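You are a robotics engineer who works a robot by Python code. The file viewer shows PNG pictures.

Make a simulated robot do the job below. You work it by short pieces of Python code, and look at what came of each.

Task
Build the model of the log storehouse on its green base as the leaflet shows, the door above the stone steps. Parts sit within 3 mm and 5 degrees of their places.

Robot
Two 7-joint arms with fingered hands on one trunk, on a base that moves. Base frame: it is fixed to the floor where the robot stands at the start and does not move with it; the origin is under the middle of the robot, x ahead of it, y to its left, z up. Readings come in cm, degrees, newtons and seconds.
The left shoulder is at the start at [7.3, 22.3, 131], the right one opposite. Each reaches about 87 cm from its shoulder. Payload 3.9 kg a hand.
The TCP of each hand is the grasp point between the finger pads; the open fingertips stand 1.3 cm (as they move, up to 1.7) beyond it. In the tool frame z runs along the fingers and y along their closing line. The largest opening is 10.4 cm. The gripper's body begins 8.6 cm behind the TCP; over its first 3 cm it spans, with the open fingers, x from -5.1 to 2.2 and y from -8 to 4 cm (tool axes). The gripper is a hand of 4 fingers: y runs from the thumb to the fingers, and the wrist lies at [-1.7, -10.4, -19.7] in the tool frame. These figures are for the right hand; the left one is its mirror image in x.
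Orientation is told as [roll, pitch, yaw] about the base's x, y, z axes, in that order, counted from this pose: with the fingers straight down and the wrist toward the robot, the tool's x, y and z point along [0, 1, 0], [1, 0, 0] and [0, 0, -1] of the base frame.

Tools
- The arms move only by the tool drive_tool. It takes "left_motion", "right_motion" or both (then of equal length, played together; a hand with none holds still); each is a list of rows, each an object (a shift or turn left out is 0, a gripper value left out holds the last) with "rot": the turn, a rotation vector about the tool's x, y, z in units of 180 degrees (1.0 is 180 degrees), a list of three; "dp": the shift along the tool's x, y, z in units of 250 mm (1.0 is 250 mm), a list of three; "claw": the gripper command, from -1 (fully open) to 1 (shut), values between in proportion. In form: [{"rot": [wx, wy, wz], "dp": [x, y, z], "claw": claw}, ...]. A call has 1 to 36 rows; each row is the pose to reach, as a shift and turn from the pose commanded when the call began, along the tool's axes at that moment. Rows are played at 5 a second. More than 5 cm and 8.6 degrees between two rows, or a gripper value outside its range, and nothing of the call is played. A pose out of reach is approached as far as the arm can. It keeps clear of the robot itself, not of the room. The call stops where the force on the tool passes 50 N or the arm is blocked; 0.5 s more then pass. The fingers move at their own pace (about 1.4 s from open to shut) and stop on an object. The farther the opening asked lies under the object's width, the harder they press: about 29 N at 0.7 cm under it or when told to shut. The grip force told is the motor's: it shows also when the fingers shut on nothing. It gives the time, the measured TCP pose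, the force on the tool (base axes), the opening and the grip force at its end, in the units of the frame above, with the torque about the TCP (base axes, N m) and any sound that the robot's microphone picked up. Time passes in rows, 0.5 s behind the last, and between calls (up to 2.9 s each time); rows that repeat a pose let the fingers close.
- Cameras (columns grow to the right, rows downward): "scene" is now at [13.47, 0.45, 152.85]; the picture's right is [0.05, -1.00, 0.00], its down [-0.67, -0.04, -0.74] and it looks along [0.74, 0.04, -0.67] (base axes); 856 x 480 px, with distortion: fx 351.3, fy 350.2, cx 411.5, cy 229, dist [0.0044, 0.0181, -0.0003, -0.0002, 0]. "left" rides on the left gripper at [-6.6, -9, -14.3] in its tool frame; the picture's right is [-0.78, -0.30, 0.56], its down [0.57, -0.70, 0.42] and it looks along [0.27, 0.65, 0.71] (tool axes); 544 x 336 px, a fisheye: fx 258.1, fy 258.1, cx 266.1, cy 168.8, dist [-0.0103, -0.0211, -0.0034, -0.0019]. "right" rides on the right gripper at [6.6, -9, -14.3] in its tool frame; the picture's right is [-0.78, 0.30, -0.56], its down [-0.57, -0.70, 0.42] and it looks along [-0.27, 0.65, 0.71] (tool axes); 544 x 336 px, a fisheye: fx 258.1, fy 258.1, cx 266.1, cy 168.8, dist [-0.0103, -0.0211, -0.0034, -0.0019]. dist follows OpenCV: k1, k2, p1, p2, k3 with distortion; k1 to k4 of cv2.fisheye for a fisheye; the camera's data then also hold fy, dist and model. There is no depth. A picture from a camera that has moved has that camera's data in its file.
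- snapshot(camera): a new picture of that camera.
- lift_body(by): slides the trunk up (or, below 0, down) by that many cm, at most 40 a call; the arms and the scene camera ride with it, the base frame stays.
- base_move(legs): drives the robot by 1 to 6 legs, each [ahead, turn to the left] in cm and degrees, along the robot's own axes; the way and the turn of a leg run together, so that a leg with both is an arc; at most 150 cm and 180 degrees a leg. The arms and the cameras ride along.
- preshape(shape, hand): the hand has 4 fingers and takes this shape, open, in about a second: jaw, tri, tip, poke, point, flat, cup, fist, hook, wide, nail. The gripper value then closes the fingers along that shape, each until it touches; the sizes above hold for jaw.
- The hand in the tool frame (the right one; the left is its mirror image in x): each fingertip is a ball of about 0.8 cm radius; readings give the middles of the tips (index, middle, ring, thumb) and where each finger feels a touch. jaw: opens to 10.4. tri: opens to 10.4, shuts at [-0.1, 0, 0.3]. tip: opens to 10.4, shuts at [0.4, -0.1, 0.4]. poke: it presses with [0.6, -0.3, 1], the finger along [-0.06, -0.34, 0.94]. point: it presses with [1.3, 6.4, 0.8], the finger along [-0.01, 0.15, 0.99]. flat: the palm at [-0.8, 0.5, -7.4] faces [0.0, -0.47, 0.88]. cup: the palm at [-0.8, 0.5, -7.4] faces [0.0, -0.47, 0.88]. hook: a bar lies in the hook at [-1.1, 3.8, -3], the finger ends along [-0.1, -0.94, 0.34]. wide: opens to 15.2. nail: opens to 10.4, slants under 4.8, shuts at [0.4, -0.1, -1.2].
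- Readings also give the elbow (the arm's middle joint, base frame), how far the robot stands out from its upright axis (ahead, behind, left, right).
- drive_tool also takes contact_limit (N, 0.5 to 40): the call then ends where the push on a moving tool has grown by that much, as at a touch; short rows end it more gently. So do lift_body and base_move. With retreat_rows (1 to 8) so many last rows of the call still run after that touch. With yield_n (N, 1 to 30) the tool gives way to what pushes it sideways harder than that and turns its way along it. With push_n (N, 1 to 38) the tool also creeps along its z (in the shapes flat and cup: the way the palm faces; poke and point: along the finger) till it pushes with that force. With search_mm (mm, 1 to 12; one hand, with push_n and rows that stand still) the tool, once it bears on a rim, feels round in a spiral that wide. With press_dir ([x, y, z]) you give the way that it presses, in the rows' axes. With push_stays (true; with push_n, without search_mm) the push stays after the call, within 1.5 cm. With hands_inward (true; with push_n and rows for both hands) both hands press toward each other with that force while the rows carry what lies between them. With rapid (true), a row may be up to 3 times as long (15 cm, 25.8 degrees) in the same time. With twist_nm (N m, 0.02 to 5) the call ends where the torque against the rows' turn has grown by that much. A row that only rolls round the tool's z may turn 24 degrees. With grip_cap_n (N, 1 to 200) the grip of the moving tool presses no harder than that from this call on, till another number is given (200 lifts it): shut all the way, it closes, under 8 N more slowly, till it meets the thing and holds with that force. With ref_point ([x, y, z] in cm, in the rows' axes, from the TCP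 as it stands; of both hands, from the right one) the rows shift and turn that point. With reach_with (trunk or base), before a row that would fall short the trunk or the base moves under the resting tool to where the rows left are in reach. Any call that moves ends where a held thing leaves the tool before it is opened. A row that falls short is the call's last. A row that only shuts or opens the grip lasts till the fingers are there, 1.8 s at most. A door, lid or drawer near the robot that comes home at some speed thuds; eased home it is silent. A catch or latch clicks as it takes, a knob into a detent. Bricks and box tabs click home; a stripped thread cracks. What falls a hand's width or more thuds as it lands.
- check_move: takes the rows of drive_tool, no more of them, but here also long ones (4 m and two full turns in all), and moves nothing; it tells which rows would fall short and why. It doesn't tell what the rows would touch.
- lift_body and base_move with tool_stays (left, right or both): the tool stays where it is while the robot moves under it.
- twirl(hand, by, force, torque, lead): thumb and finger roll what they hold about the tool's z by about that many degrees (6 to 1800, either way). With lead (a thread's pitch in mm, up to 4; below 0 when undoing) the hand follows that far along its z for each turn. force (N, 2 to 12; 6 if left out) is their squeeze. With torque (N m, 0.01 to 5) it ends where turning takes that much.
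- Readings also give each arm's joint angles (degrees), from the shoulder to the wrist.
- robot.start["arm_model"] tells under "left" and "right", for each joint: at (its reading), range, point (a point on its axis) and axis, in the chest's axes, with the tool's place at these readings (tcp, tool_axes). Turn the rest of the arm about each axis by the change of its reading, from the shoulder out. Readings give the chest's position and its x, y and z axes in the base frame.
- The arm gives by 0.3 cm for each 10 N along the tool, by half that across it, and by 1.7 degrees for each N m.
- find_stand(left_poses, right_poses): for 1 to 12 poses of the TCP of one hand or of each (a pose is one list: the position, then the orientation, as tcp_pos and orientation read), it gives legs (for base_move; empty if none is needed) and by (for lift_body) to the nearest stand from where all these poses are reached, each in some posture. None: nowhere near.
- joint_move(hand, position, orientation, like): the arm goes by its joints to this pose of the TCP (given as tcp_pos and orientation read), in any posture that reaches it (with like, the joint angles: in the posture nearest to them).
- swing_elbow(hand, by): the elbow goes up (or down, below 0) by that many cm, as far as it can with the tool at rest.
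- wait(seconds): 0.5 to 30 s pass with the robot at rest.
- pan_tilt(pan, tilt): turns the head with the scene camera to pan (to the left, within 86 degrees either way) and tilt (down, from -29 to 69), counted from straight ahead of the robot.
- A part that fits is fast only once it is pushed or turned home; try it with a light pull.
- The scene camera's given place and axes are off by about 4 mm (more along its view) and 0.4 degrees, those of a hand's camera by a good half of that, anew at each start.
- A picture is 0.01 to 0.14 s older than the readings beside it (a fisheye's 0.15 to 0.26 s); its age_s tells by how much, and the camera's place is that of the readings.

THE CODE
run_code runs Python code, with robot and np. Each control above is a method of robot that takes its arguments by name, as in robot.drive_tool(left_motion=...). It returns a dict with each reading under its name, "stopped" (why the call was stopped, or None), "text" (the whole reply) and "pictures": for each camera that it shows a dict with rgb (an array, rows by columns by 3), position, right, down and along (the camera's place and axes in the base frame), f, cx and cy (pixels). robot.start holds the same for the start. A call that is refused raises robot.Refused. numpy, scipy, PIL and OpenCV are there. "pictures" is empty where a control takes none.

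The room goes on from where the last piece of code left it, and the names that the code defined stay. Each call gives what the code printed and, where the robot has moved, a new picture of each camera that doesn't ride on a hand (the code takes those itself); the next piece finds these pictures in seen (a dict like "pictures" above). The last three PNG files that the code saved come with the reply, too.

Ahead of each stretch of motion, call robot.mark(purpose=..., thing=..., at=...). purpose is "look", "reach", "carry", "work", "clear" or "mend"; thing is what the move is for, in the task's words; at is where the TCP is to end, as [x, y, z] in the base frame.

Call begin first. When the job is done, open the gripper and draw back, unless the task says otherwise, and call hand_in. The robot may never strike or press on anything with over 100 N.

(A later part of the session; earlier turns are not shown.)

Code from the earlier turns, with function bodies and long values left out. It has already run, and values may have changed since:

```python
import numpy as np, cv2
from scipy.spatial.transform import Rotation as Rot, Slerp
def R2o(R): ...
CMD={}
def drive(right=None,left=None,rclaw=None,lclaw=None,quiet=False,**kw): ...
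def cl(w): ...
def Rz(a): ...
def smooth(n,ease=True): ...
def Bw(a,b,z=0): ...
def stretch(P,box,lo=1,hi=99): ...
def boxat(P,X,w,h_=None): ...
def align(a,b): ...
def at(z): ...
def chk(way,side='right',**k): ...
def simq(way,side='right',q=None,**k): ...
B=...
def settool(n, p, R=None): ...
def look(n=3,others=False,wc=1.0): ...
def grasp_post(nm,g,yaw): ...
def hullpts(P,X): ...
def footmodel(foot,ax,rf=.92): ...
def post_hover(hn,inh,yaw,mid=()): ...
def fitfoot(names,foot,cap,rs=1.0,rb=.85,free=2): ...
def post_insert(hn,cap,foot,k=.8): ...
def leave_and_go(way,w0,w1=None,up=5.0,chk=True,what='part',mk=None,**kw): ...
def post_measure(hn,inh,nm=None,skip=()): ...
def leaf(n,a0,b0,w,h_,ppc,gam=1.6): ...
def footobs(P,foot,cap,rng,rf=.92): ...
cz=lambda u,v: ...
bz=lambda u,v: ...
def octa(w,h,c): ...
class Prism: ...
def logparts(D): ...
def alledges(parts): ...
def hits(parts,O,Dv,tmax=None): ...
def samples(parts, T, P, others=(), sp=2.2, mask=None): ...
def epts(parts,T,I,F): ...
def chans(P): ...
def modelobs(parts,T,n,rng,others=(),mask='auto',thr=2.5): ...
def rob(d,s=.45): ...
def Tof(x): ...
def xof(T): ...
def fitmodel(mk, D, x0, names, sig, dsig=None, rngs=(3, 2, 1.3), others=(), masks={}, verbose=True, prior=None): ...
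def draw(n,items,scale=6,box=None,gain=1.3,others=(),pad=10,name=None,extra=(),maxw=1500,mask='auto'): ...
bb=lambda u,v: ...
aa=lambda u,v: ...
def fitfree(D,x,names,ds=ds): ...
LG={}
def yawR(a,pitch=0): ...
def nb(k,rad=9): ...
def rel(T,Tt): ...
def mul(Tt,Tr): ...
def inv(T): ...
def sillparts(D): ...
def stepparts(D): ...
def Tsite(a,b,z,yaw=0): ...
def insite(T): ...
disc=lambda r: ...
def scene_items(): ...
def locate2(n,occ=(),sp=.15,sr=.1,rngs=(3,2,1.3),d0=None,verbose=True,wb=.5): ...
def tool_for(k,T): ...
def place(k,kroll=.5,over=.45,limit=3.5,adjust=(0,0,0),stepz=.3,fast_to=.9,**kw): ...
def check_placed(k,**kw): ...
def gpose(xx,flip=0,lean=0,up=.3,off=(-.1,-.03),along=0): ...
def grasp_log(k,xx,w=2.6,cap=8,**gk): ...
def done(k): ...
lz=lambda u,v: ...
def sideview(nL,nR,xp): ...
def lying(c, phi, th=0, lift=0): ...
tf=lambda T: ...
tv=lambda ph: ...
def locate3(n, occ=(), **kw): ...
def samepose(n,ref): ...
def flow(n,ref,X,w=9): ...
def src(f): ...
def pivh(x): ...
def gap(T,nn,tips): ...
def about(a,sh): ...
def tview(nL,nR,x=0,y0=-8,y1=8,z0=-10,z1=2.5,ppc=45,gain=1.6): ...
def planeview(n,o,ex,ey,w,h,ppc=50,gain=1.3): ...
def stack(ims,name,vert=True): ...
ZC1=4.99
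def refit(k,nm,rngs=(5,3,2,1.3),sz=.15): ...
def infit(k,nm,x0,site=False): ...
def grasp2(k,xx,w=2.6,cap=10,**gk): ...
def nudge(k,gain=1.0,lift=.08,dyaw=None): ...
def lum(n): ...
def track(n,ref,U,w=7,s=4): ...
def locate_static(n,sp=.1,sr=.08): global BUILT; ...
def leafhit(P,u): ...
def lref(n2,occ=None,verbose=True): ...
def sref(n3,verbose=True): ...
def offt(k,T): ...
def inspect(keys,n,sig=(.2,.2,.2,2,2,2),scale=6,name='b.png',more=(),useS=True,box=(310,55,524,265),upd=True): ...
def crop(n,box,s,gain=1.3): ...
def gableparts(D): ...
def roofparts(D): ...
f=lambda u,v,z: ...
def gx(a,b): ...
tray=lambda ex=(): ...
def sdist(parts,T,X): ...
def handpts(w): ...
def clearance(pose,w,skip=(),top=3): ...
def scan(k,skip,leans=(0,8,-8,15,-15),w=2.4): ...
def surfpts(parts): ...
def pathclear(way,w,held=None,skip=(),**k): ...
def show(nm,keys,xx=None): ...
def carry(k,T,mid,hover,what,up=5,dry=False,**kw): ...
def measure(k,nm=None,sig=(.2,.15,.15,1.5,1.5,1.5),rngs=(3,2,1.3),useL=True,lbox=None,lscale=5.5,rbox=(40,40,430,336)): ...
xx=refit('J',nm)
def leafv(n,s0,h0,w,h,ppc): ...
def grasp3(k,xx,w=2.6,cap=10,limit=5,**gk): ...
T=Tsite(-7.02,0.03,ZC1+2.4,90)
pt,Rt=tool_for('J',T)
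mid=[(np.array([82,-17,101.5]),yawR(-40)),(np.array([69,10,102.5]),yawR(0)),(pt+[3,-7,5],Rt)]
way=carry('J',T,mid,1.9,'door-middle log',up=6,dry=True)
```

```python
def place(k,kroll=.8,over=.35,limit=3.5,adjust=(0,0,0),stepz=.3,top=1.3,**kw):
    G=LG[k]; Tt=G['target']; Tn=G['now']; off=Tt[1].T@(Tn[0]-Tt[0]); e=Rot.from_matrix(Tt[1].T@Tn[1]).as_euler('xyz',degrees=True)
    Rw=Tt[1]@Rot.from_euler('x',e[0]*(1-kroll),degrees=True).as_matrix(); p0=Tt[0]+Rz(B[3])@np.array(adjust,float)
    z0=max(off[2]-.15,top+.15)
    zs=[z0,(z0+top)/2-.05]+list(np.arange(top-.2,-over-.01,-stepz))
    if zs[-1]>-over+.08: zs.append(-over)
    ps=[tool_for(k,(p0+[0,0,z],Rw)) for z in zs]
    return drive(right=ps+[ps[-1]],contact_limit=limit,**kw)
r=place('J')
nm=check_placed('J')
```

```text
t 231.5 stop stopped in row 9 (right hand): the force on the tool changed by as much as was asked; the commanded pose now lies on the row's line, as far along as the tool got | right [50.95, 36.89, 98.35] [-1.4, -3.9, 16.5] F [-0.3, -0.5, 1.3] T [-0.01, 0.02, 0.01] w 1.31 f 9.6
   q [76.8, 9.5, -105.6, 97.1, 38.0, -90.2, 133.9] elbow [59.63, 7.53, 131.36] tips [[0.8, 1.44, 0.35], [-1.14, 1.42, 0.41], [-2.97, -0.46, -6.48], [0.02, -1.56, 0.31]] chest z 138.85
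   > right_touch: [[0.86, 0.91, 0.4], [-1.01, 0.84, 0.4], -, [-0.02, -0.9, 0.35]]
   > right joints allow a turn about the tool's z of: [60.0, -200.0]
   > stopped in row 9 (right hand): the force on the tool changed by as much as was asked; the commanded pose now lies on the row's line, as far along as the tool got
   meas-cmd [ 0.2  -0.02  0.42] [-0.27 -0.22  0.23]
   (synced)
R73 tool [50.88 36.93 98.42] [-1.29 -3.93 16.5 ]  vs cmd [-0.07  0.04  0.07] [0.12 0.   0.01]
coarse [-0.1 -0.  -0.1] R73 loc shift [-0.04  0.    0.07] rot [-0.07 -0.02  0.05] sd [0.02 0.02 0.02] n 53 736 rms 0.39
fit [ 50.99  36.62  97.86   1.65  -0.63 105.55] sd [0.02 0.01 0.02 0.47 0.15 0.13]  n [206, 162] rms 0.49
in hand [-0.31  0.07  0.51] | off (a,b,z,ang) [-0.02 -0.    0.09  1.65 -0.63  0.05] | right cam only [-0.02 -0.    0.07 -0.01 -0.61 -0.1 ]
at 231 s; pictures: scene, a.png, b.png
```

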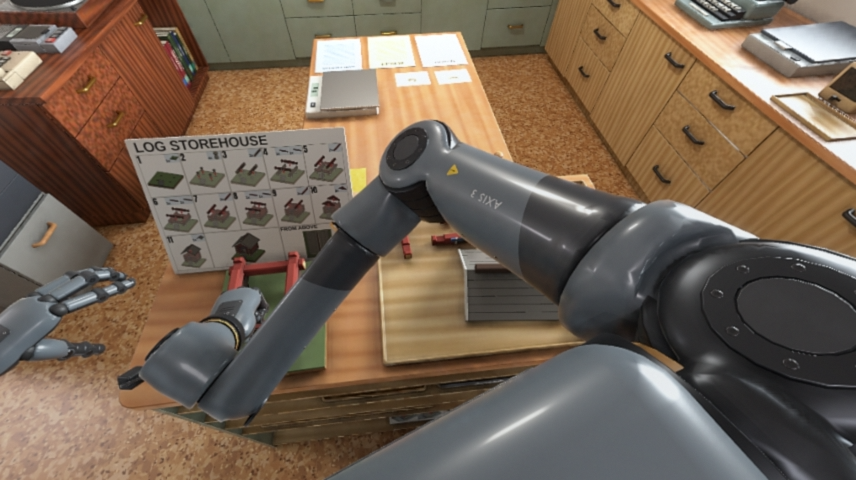

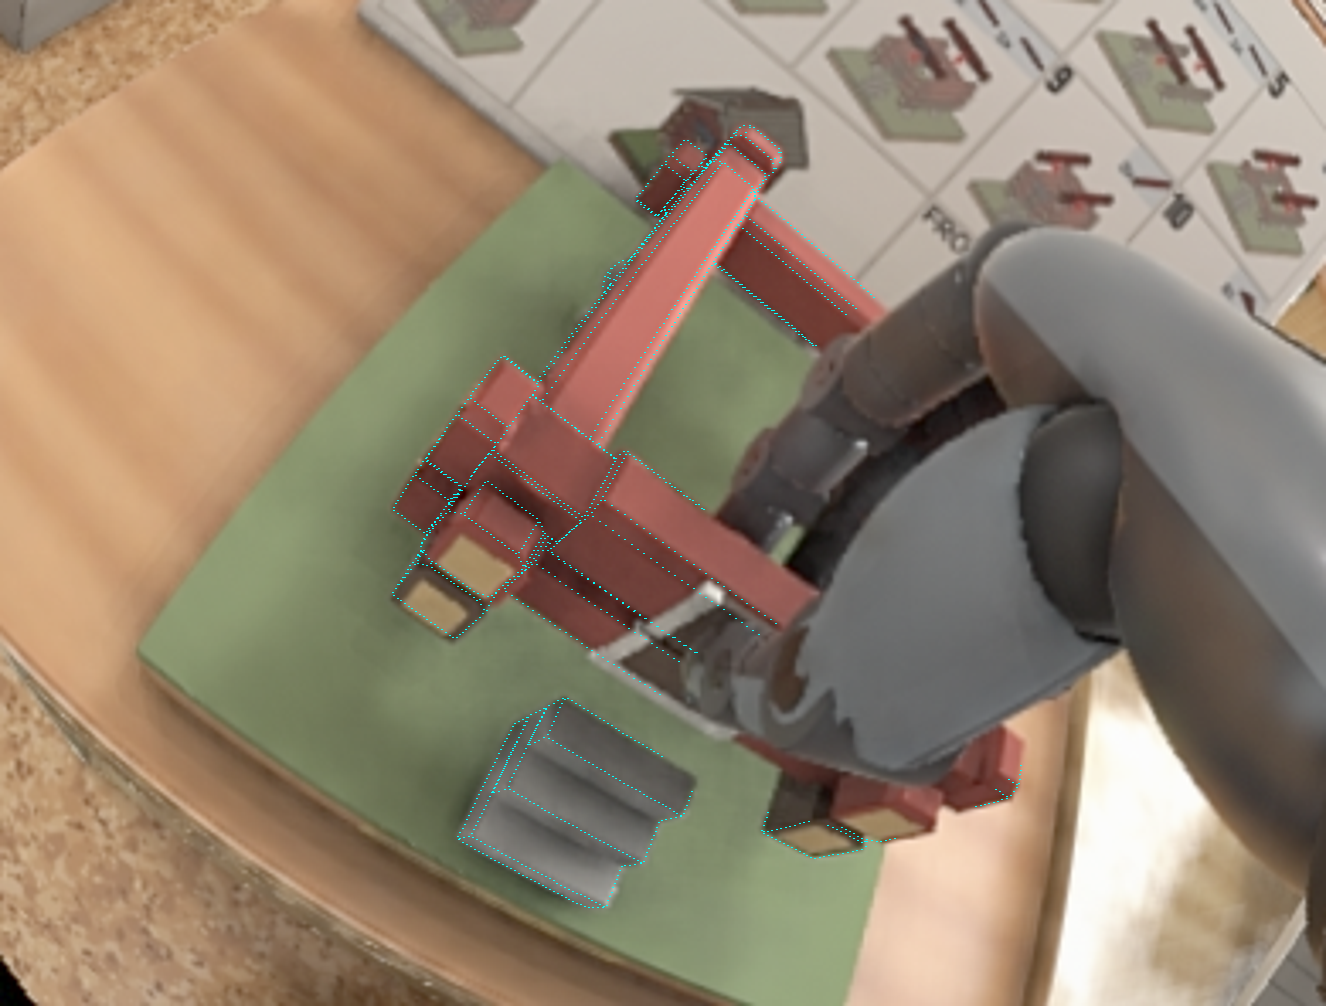

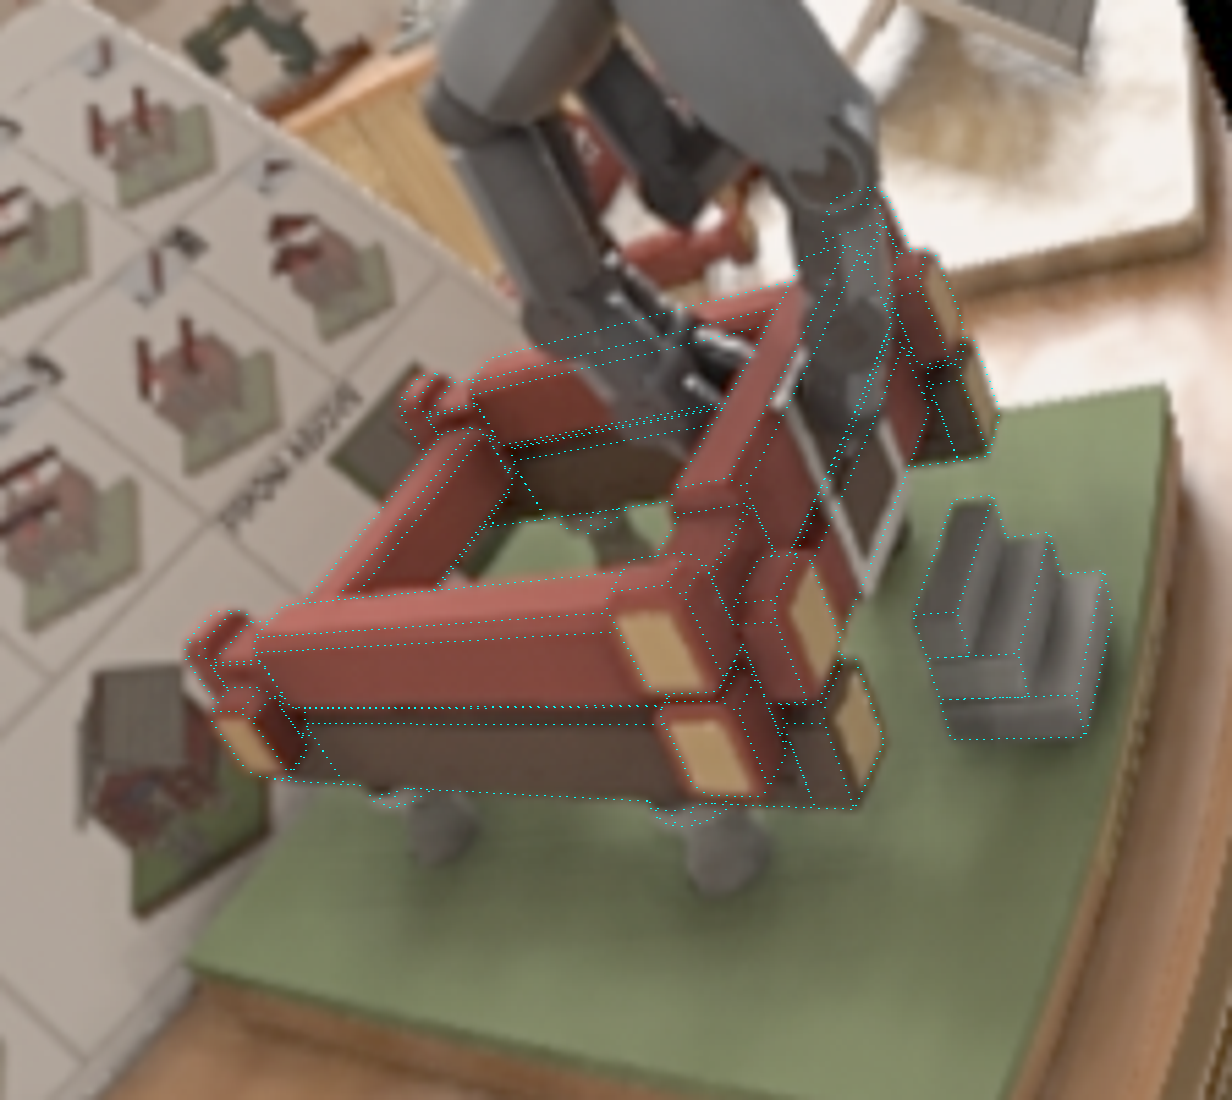

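```python
done('J')
xM=LG['M']['x']; t,Rg=gpose(xM,flip=180,up=.05,off=(-.1,.15)); print(t,R2o(Rg))
p,R=CMD['right']
way=[(np.array([68,8,102]),R),(np.array([74,-14,100.8]),Rg),(np.array([69,-27,99.5]),Rg),(t+[0,0,6.5],Rg),(t+[0,0,3.8],Rg)]
pathclear([(p+[0,0,5],R)]+way,2.6,skip=('J',)); print(chk([(p+[0,0,5],R)]+way+[(t,Rg)]))
print(simq([(p+[0,0,5],R)]+way+[(t,Rg)])[::2].round(0))
```

```text
[ 63.48000041 -31.29669723  90.28817523] [ 0.          0.         11.76025814]
clear [(1.7, 'D', 'thumb', '0/58'), (2.2, 'M', 'middle', '57/58'), (2.4, 'roof', 'index', '45/58'), (2.8, 'A', 'index', '0/58'), (3.2, 'C', 'middle', '0/58')]
every row is in reach
right fingertips at the last pose, as now bent (base frame): [[64.8, -30.2, 89.8], [65.0, -32.1, 89.8], [63.7, -34.4, 96.6], [62.0, -31.6, 89.9]]
[[  78.   10. -104.   99.   39.  -92.  133.    0.   60.    7.  132.]
 [  79.   23. -104.  114.   38.  -94.  134.    0.   64.    3.  135.]
 [  79.   38. -109.  125.   30.  -90.  135.    0.   67.   -4.  136.]
 [  78.   54. -116.  133.   21.  -84.  133.    0.   68.  -12.  139.]
 [  77.   70. -124.  137.   10.  -74.  130.    0.   67.  -20.  141.]
 [  75.   87. -129.  138.   -1.  -62.  126.    0.   63.  -27.  143.]
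 [  72.  102. -133.  136.   -8.  -48.  124.    0.   58.  -33.  146.]
 [  70.  114. -134.  130.  -15.  -33.  124.    0.   53.  -36.  147.]
 [  72.  125. -143.  123.  -36.  -21.  136.    0.   48.  -38.  148.]
 [  72.  132. -145.  115.  -75.  -13.  170.    0.   44.  -39.  149.]
 [  55.  115. -145.  112.  -66.  -34.  170.    2.   51.  -37.  148.]
 [ -64.   94.  -18.  102.  -70.  -27.  170.    1.   47.  -40.  143.]]
at 231 s; pictures: scene
```

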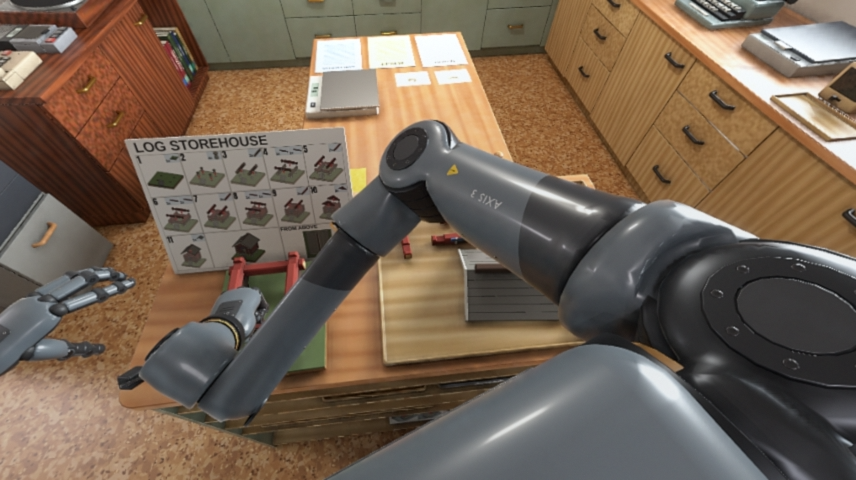

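```python
r=leave_and_go(way,2.6,2.7,what='door-middle log',mk=('short log',t.round(1)),rnd=3)
nm=look(others=True,n=6)
inspect(['J','A','C'],nm)
xx=refit('M',nm)
show(nm,['M','K','roof'],xx)
```

```text
t 239.3 stop None | right [63.28, -31.32, 94.01] [0.1, 0.0, 11.7] F [-0.6, -0.4, 0.7] T [0.0, 0.0, -0.02] w 2.63 f 0.0
   q [-63.3, 26.4, 20.4, 125.0, 40.0, -33.3, 3.8] elbow [21.09, -34.66, 126.7] tips [[0.88, 2.14, 0.37], [-1.12, 2.15, 0.33], [-2.94, -0.69, -5.41], [0.02, -2.19, 0.34]] chest z 138.85
   > right joints allow a turn about the tool's z of: [40.0, -220.0]
   meas-cmd [-0.2  -0.02 -0.08] [ 0.1   0.02 -0.06]
R74 tool [ 63.36 -31.36  93.99] [ 0.08  0.03 11.77]  vs cmd [-0.12 -0.07 -0.1 ] [0.08 0.05 0.01]
J off (a,b,z, angles) [ 0.03 -0.08  0.05  1.3  -0.44 -0.08]
A off (a,b,z, angles) [ 0.12  0.04 -0.01  1.16  0.16 -0.08]
C off (a,b,z, angles) [-0.03 -0.    0.06 -0.84 -0.07  0.02]
fit [ 63.62 -31.44  89.73   0.18   0.05 101.56] sd [0.04 0.01 0.08 0.34 0.29 0.19]  n [242] rms 0.47
at 239 s; pictures: scene, b.png, a.png
```

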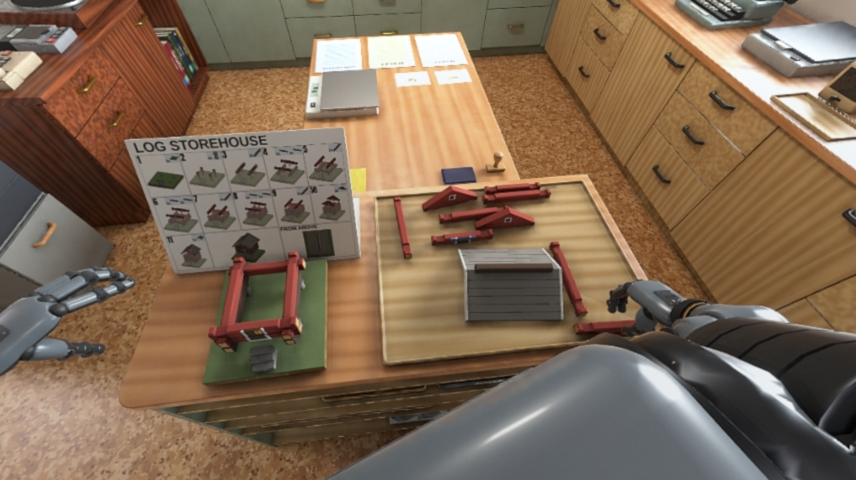

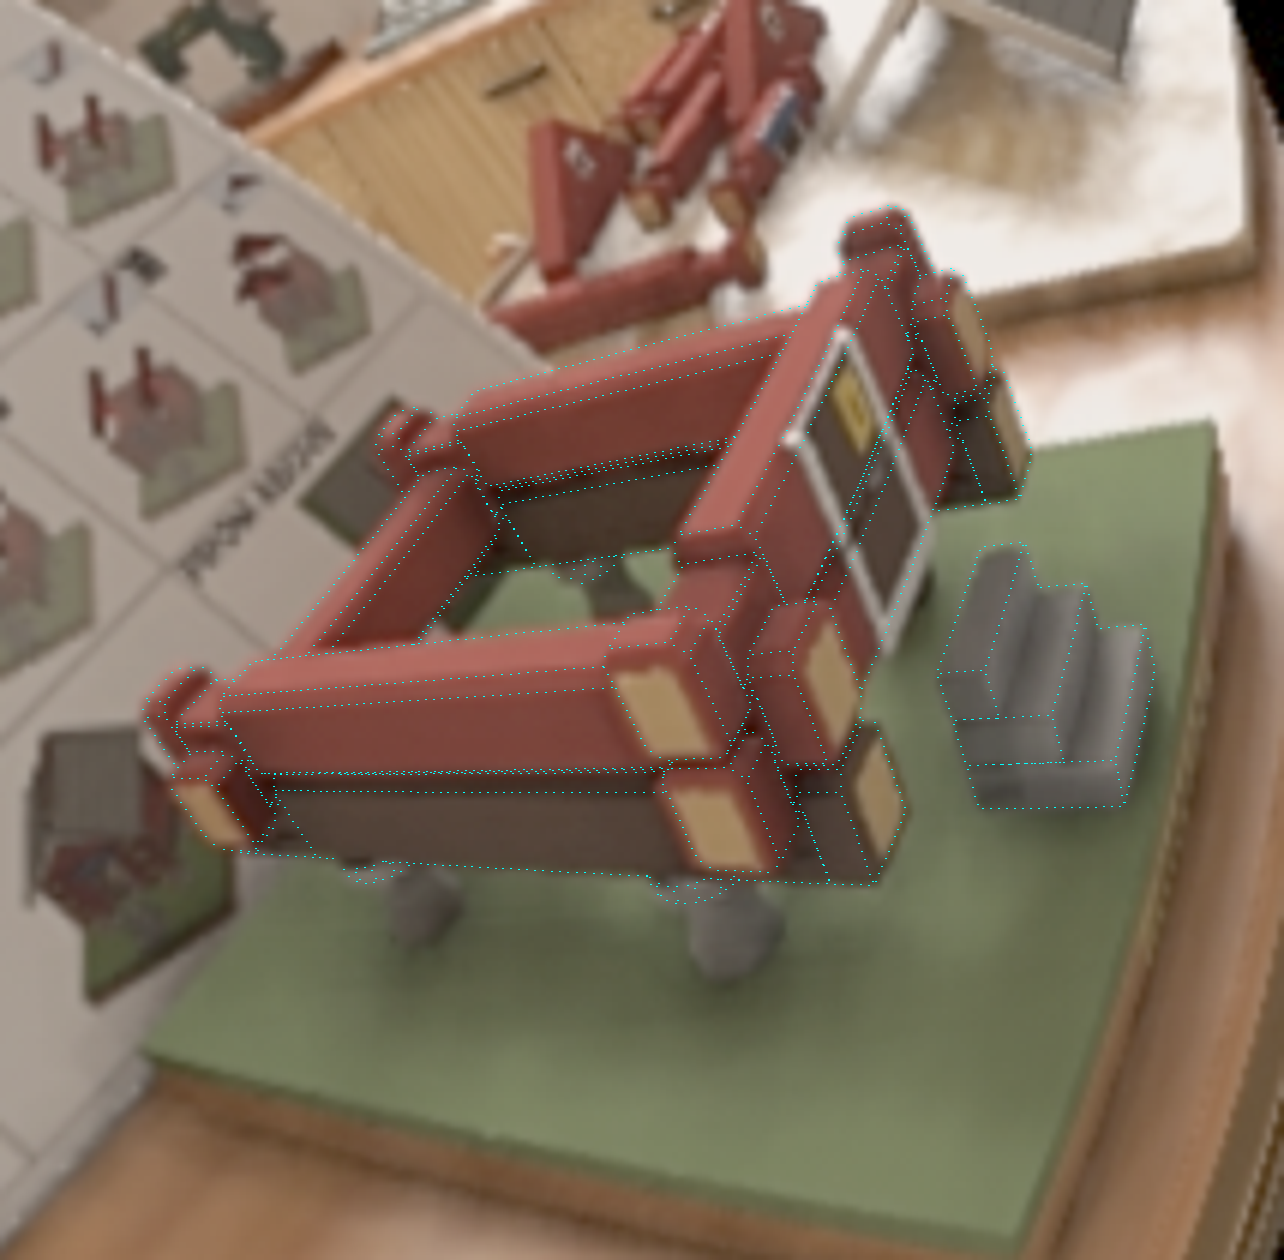

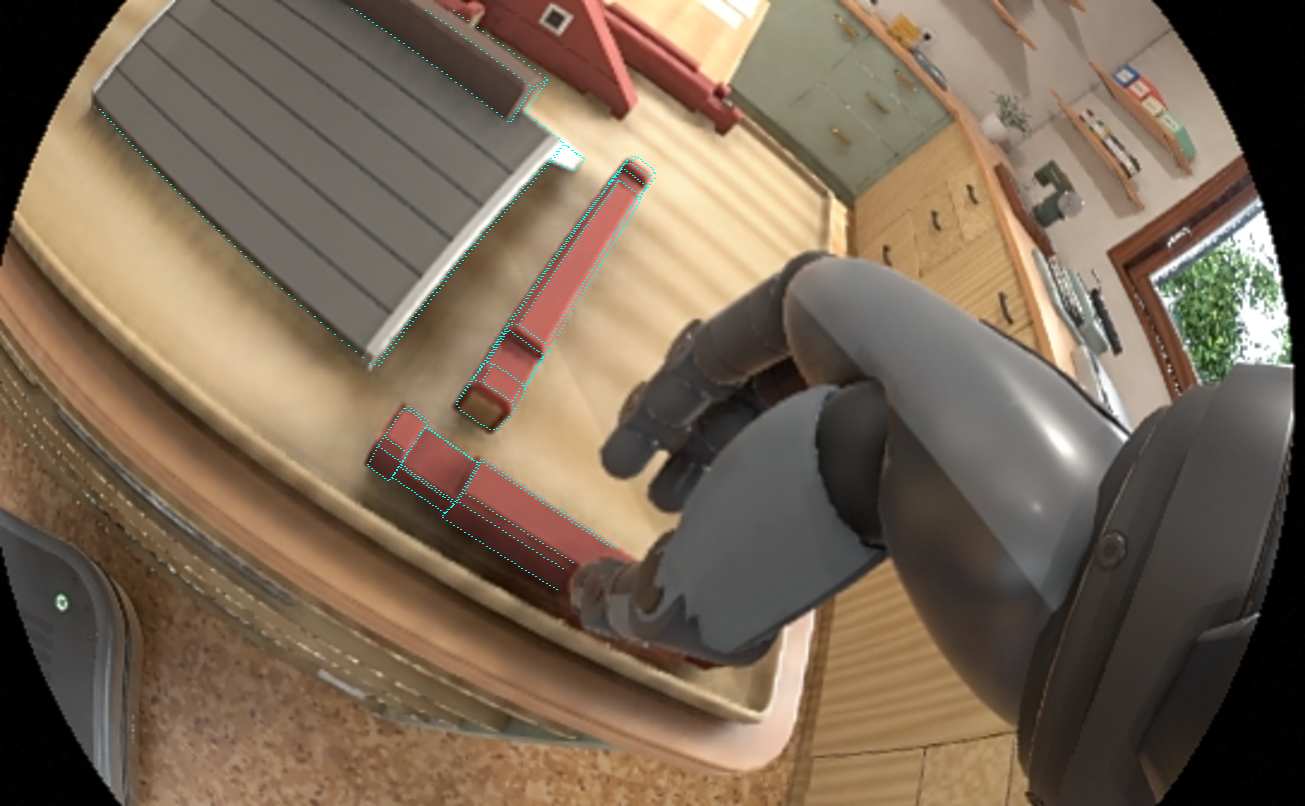

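```python
T=Tof(xx); ex_=-T[1][:,0]; ey_=T[1][:,1]
o=np.r_[xx[:2],89.5]-ex_*12-ey_*3
stack([planeview(n_,o,ex_,ey_,24,8,ppc=50) for n_ in (nm,'S'+nm[1:])],'c.png')
```

```text
at 239 s; pictures: c.png
```

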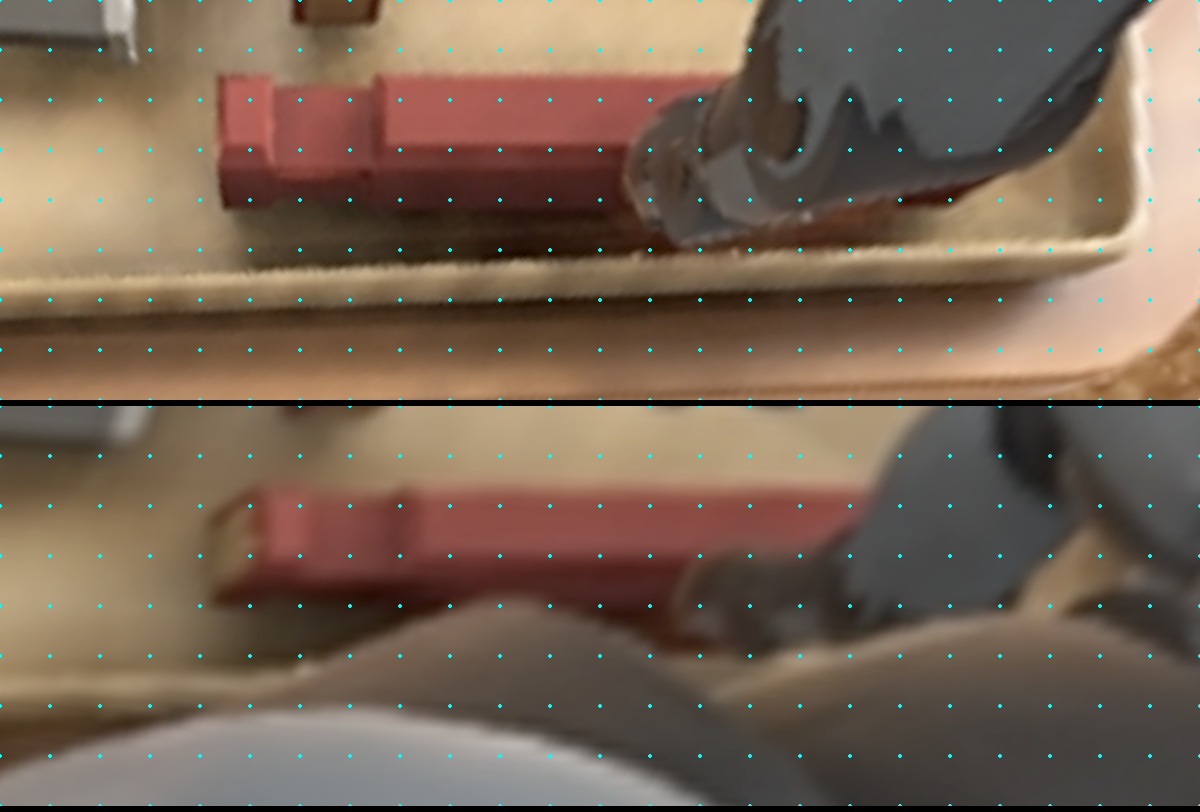

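```python
xx[3:5]=0; xx[2]=89.75; LG['M']['x']=xx.copy()
t,Rg=gpose(xx,flip=180,up=.3,off=(-.1,.03))
ps=[(t+[0,0,z],Rg) for z in (2.8,2.0,1.3,.7,.3,.1,0)]
r=drive(right=ps,rclaw=cl(2.15),contact_limit=2.5)
p,R=CMD['right']; dz=-.22 if not r['stopped'] else -.1
ps=[(p+[0,0,dz*.3],R),(p+[0,0,dz],R),(p+[0,0,dz],R),(p+[0,0,dz],R)]
r=drive(right=ps,rclaw=[1,1,1,1],grip_cap_n=10,contact_limit=6)
nm=look(others=False,n=5); infit('M',nm,xx)
```

```text
t 241.6 stop stopped in row 7 (right hand): the force on the tool changed by as much as was asked; the commanded pose now lies on the row's line, as far along as the tool got | right [63.67, -31.34, 90.73] [0.1, 0.1, 11.7] F [0.7, 0.0, 0.7] T [0.01, 0.02, -0.02] w 2.13 f 0.1
   q [-59.5, 25.8, 17.5, 119.3, 38.4, -31.0, 2.5] elbow [22.08, -34.11, 125.27] tips [[0.72, 1.79, 0.32], [-1.0, 1.92, 0.49], [-2.94, -0.69, -5.41], [0.05, -2.0, 0.32]] chest z 138.84
   > right_touch: [-, -, -, [0.32, -2.18, 1.23]]
   > right joints allow a turn about the tool's z of: [40.0, -20.0]
   > stopped in row 7 (right hand): the force on the tool changed by as much as was asked; the commanded pose now lies on the row's line, as far along as the tool got
   meas-cmd [0.1  0.   0.33] [0.08 0.12 0.14]
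   (synced)
t 243.1 stop None | right [63.62, -31.38, 90.72] [0.0, 0.0, 11.8] F [-0.5, 0.2, 1.9] T [0.01, 0.0, 0.03] w 1.2 f 10.1
   q [-59.6, 25.7, 17.4, 119.2, 38.3, -30.8, 2.4] elbow [22.06, -34.34, 125.09] tips [[0.87, 1.49, 0.36], [-1.15, 1.53, 0.4], [-2.92, -0.73, -5.98], [-0.02, -1.46, 0.32]] chest z 138.85
   > left_mean force: [0.16, 0.17, 0.24]
   > right_mean force: [-0.04, -0.08, 0.77]
   > right_touch: [[0.8, 0.87, 0.38], [-1.1, 0.89, 0.44], -, [-0.05, -0.91, 0.34]]
   > right joints allow a turn about the tool's z of: [40.0, -20.0]
   meas-cmd [-0.05 -0.04  0.09] [-0.08 -0.12  0.1 ]
R75 tool [ 63.56 -31.42  90.55] [-0.    0.09 11.77]  vs cmd [-0.11 -0.08 -0.08] [-0.1  -0.03  0.07]
spread [0.01 0.01 0.03 0.04 0.15 0.07]
fit [ 63.81 -31.33  89.63   2.95  -0.03 102.09] sd [0.04 0.02 0.07 0.45 0.45 0.3 ]  n [243] rms 0.42
in hand [0.01 0.2  1.01] [-177.1    0.    -0.3]
at 243 s; pictures: scene, a.png
```

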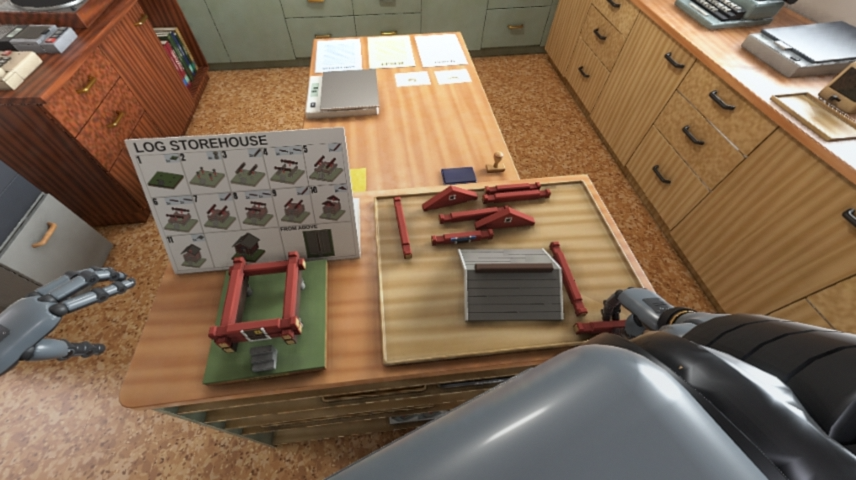

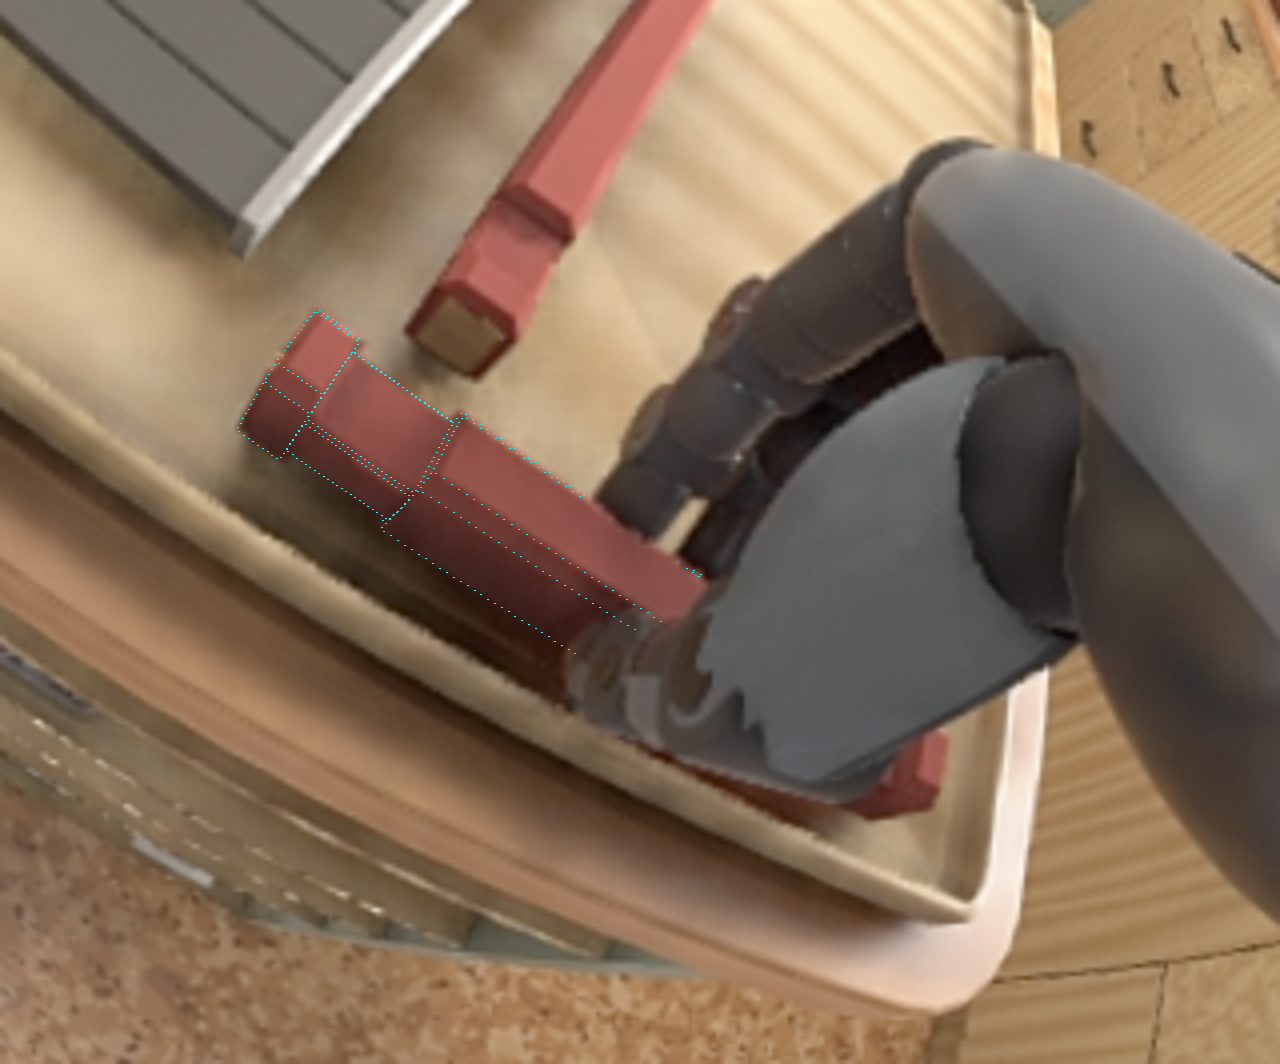

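```python
p,R=CMD['right']; y=R[:,1].copy(); y[2]=0
robot.mark(purpose='reach',thing='short log',at=(p+y*.85+[0,0,-.65]).round(1).tolist())
p1=p+y*.85
ps=[(p+y*.4+[0,0,.03],R),(p1+[0,0,.03],R),(p1,R),(p1,R),(p1+[0,0,-.35],R),(p1+[0,0,-.62],R),(p1+[0,0,-.66],R)]+[(p1+[0,0,-.66],R)]*3
r=drive(right=ps,rclaw=[1,1,1,cl(2.2),cl(2.2),cl(2.2),cl(2.2),1,1,1],grip_cap_n=10,contact_limit=6)
x0=xx.copy(); x0[:3]+=y*.85
nm=look(others=False,n=5); infit('M',nm,x0)
```

```text
t 246.8 stop None | right [64.48, -31.16, 90.03] [-0.1, 0.0, 11.7] F [0.1, -0.5, -0.4] T [0.0, 0.01, -0.07] w 1.37 f 9.9
   q [-57.5, 26.0, 17.0, 117.4, 37.8, -31.1, 2.6] elbow [22.81, -34.1, 124.5] tips [[0.87, 1.49, 0.36], [-1.15, 1.53, 0.4], [-3.04, -0.63, -6.2], [-0.02, -1.46, 0.32]] chest z 138.85
   > left_mean force: [-0.05, 0.24, -0.1]
   > right_mean force: [-0.18, -0.07, -0.43]
   > right_touch: [[0.81, 0.84, 0.37], [-1.15, 0.96, 0.37], -, [-0.08, -0.84, 0.28]]
   > right joints allow a turn about the tool's z of: [40.0, -20.0]
   meas-cmd [0.02 0.04 0.05] [-0.08 -0.1  -0.07]
R76 tool [ 64.46 -31.21  90.04] [-0.06  0.11 11.71]  vs cmd [ 0.01 -0.01  0.05] [-0.06  0.01 -0.06]
spread [0.22 0.05 0.53 8.36 0.08 4.76]
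fit [ 64.64 -31.19  89.76   1.73  -0.01 100.57] sd [0.02 0.01 0.04 0.4  0.27 0.21]  n [261] rms 0.46
in hand [-0.03  0.17  0.25] [-178.4    0.1    1.1]
at 247 s; pictures: scene, a.png
```

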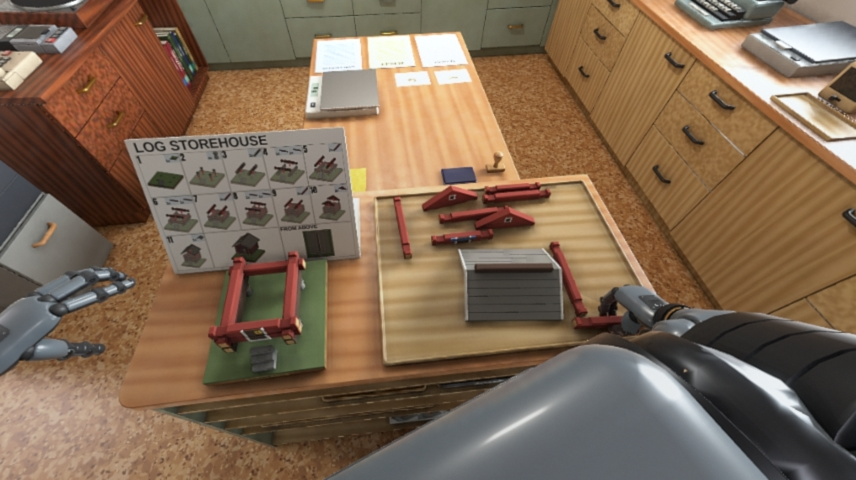

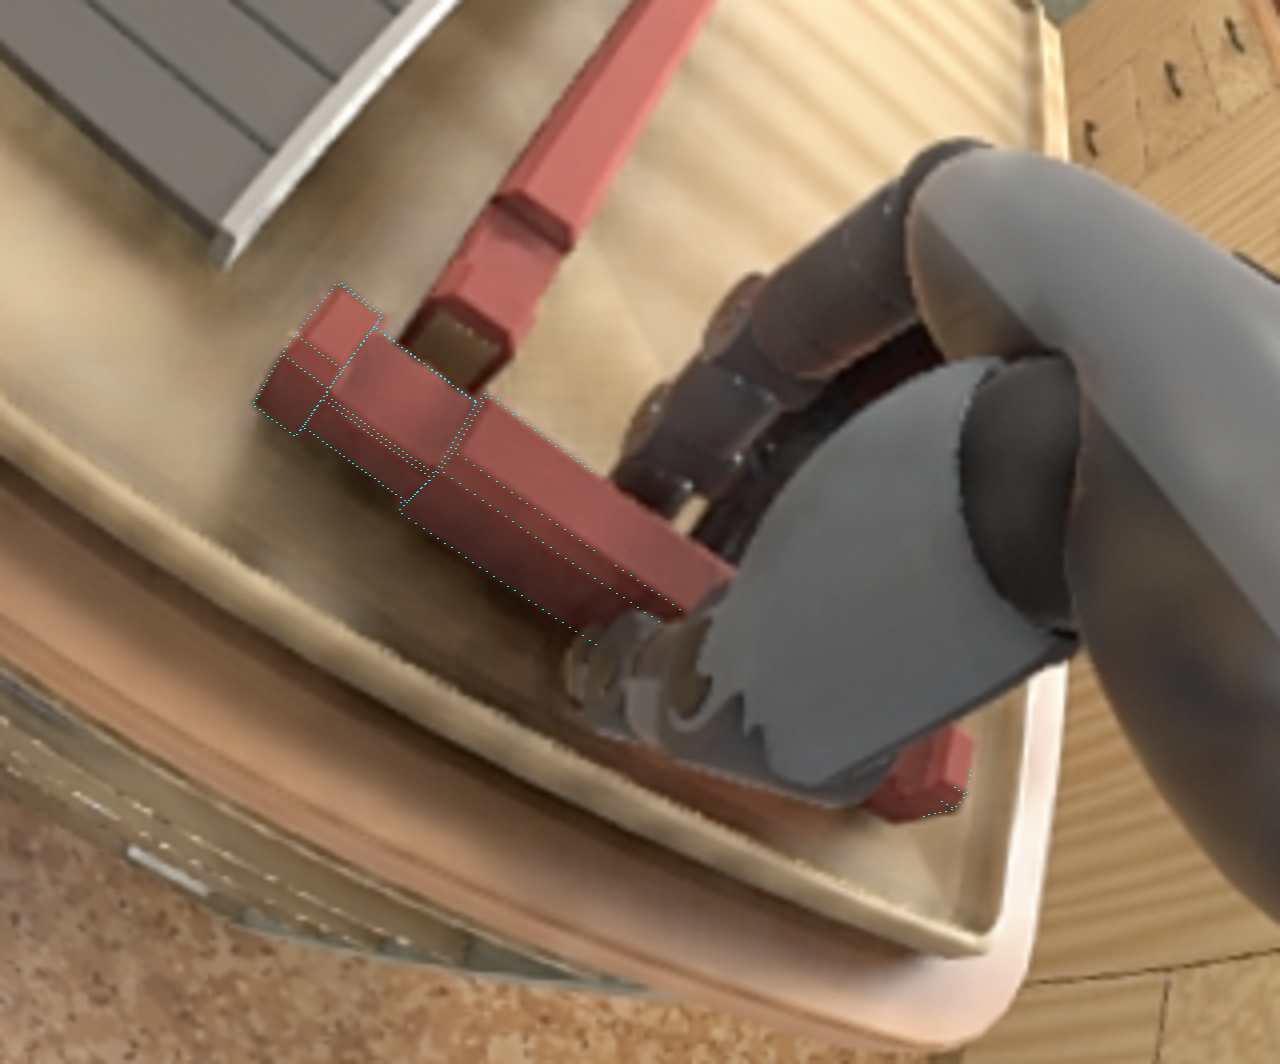

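```python
T=Tsite(7.0,0.02,ZC1+2.4,90)
p,R=CMD['right']; pt,Rt=tool_for('M',T); print(pt,R2o(Rt))
mid=[(np.array([73,-28,100.5]),R),(np.array([78,-10,102]),R),(np.array([72,10,102.5]),Rt),(pt+[1,-5,5],Rt)]
way=carry('M',T,mid,1.9,'short log',up=6.5,dry=True)
print(simq(way)[::2].round(0)); print(chk(way))
```

```text
[64.33698231 40.34449425 98.01574169] [-0.1081897  -1.62349227 16.63646416]
clear [(1.0, 'A', 'held', '60/61'), (1.0, 'C', 'held', '60/61'), (1.1, 'K', 'held', '0/61'), (1.8, 'roof', 'held', '0/61'), (2.0, 'I', 'held', '60/61')]
25 rows
[[-59.  26.  18. 120.  38. -33.   4.   0.  22. -34. 125.]
 [-59.  31.  24. 128.  40. -41.  10.   0.  24. -36. 126.]
 [-48.  36.  23. 127.  36. -51.  18.   0.  30. -37. 123.]
 [-37.  36.  13. 129.  24. -60.  28.   0.  34. -35. 120.]
 [-25.  35.   3. 128.  14. -68.  35.   0.  39. -32. 117.]
 [-18.  32.  -9. 129.   4. -74.  41.   0.  40. -28. 114.]
 [-10.  27. -21. 126.  -6. -79.  46.   0.  42. -24. 112.]
 [ -0.  20. -31. 120. -13. -84.  51.   0.  44. -18. 111.]
 [  9.  11. -38. 109. -18. -88.  56.   0.  46. -12. 111.]
 [ 18.   2. -42.  96. -20. -89.  61.   0.  47.  -5. 112.]
 [ 29.  -7. -44.  78. -20. -86.  68.   0.  47.   1. 115.]
 [ 30.  -8. -45.  71. -20. -83.  71.   0.  47.   2. 115.]]
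every row is in reach
right fingertips at the last pose, as now bent (base frame): [[65.9, 41.5, 99.7], [66.4, 39.7, 99.7], [64.7, 37.2, 106.2], [63.2, 39.9, 99.7]]
at 247 s; pictures: scene
```

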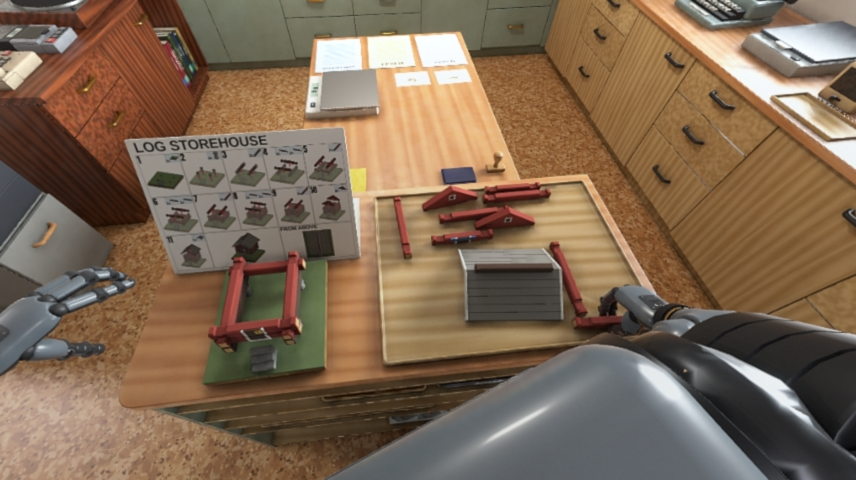

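```python
r=carry('M',T,mid,1.9,'short log',up=6.5,step=3.8)
nm=measure('M')
```

```text
clear [(1.0, 'A', 'held', '60/61'), (1.0, 'C', 'held', '60/61'), (1.1, 'K', 'held', '0/61'), (1.8, 'roof', 'held', '0/61'), (2.0, 'I', 'held', '60/61')]
t 252.7 stop None | right [64.65, 40.29, 99.97] [0.2, -1.5, 16.8] F [-0.5, 0.1, -0.1] T [0.0, -0.01, 0.01] w 1.42 f 9.9
   q [39.4, 3.2, -58.3, 75.4, -3.3, -85.3, 82.4] elbow [52.68, 0.95, 117.06] tips [[0.88, 1.37, 0.36], [-1.15, 1.53, 0.4], [-3.06, -0.42, -6.45], [-0.16, -1.53, 0.19]] chest z 138.99
   > left_mean force: [0.12, 0.12, -0.02]
   > right_mean force: [-0.07, 0.09, -0.17]
   > right_touch: [[0.77, 0.92, 0.39], [-1.14, 0.94, 0.38], -, [-0.17, -0.87, 0.35]]
   > right joints allow a turn about the tool's z of: [30.0, -140.0]
   meas-cmd [ 0.31 -0.05  0.05] [0.26 0.21 0.17]
R77 tool [ 64.6   40.23 100.01] [ 0.1  -1.67 16.7 ]  vs cmd [ 0.26 -0.12  0.1 ] [0.21 0.02 0.07]
coarse [-0. -0. -0.] R77 loc shift [0.05 0.06 0.04] rot [-0.04 -0.02 -0.01] sd [0.03 0.02 0.02] n 21 630 rms 0.35
fit [ 64.73  40.35  99.81   1.07  -0.43 107.65] sd [0.01 0.01 0.02 0.37 0.16 0.14]  n [252, 164] rms 0.45
in hand [-0.03  0.14  0.2 ] | off (a,b,z,ang) [ 0.2  -0.07  2.04  1.07 -0.43  2.15] | right cam only [ 0.21 -0.07  2.02  1.07 -0.31  1.99]
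at 253 s; pictures: scene, a.png, b.png
```

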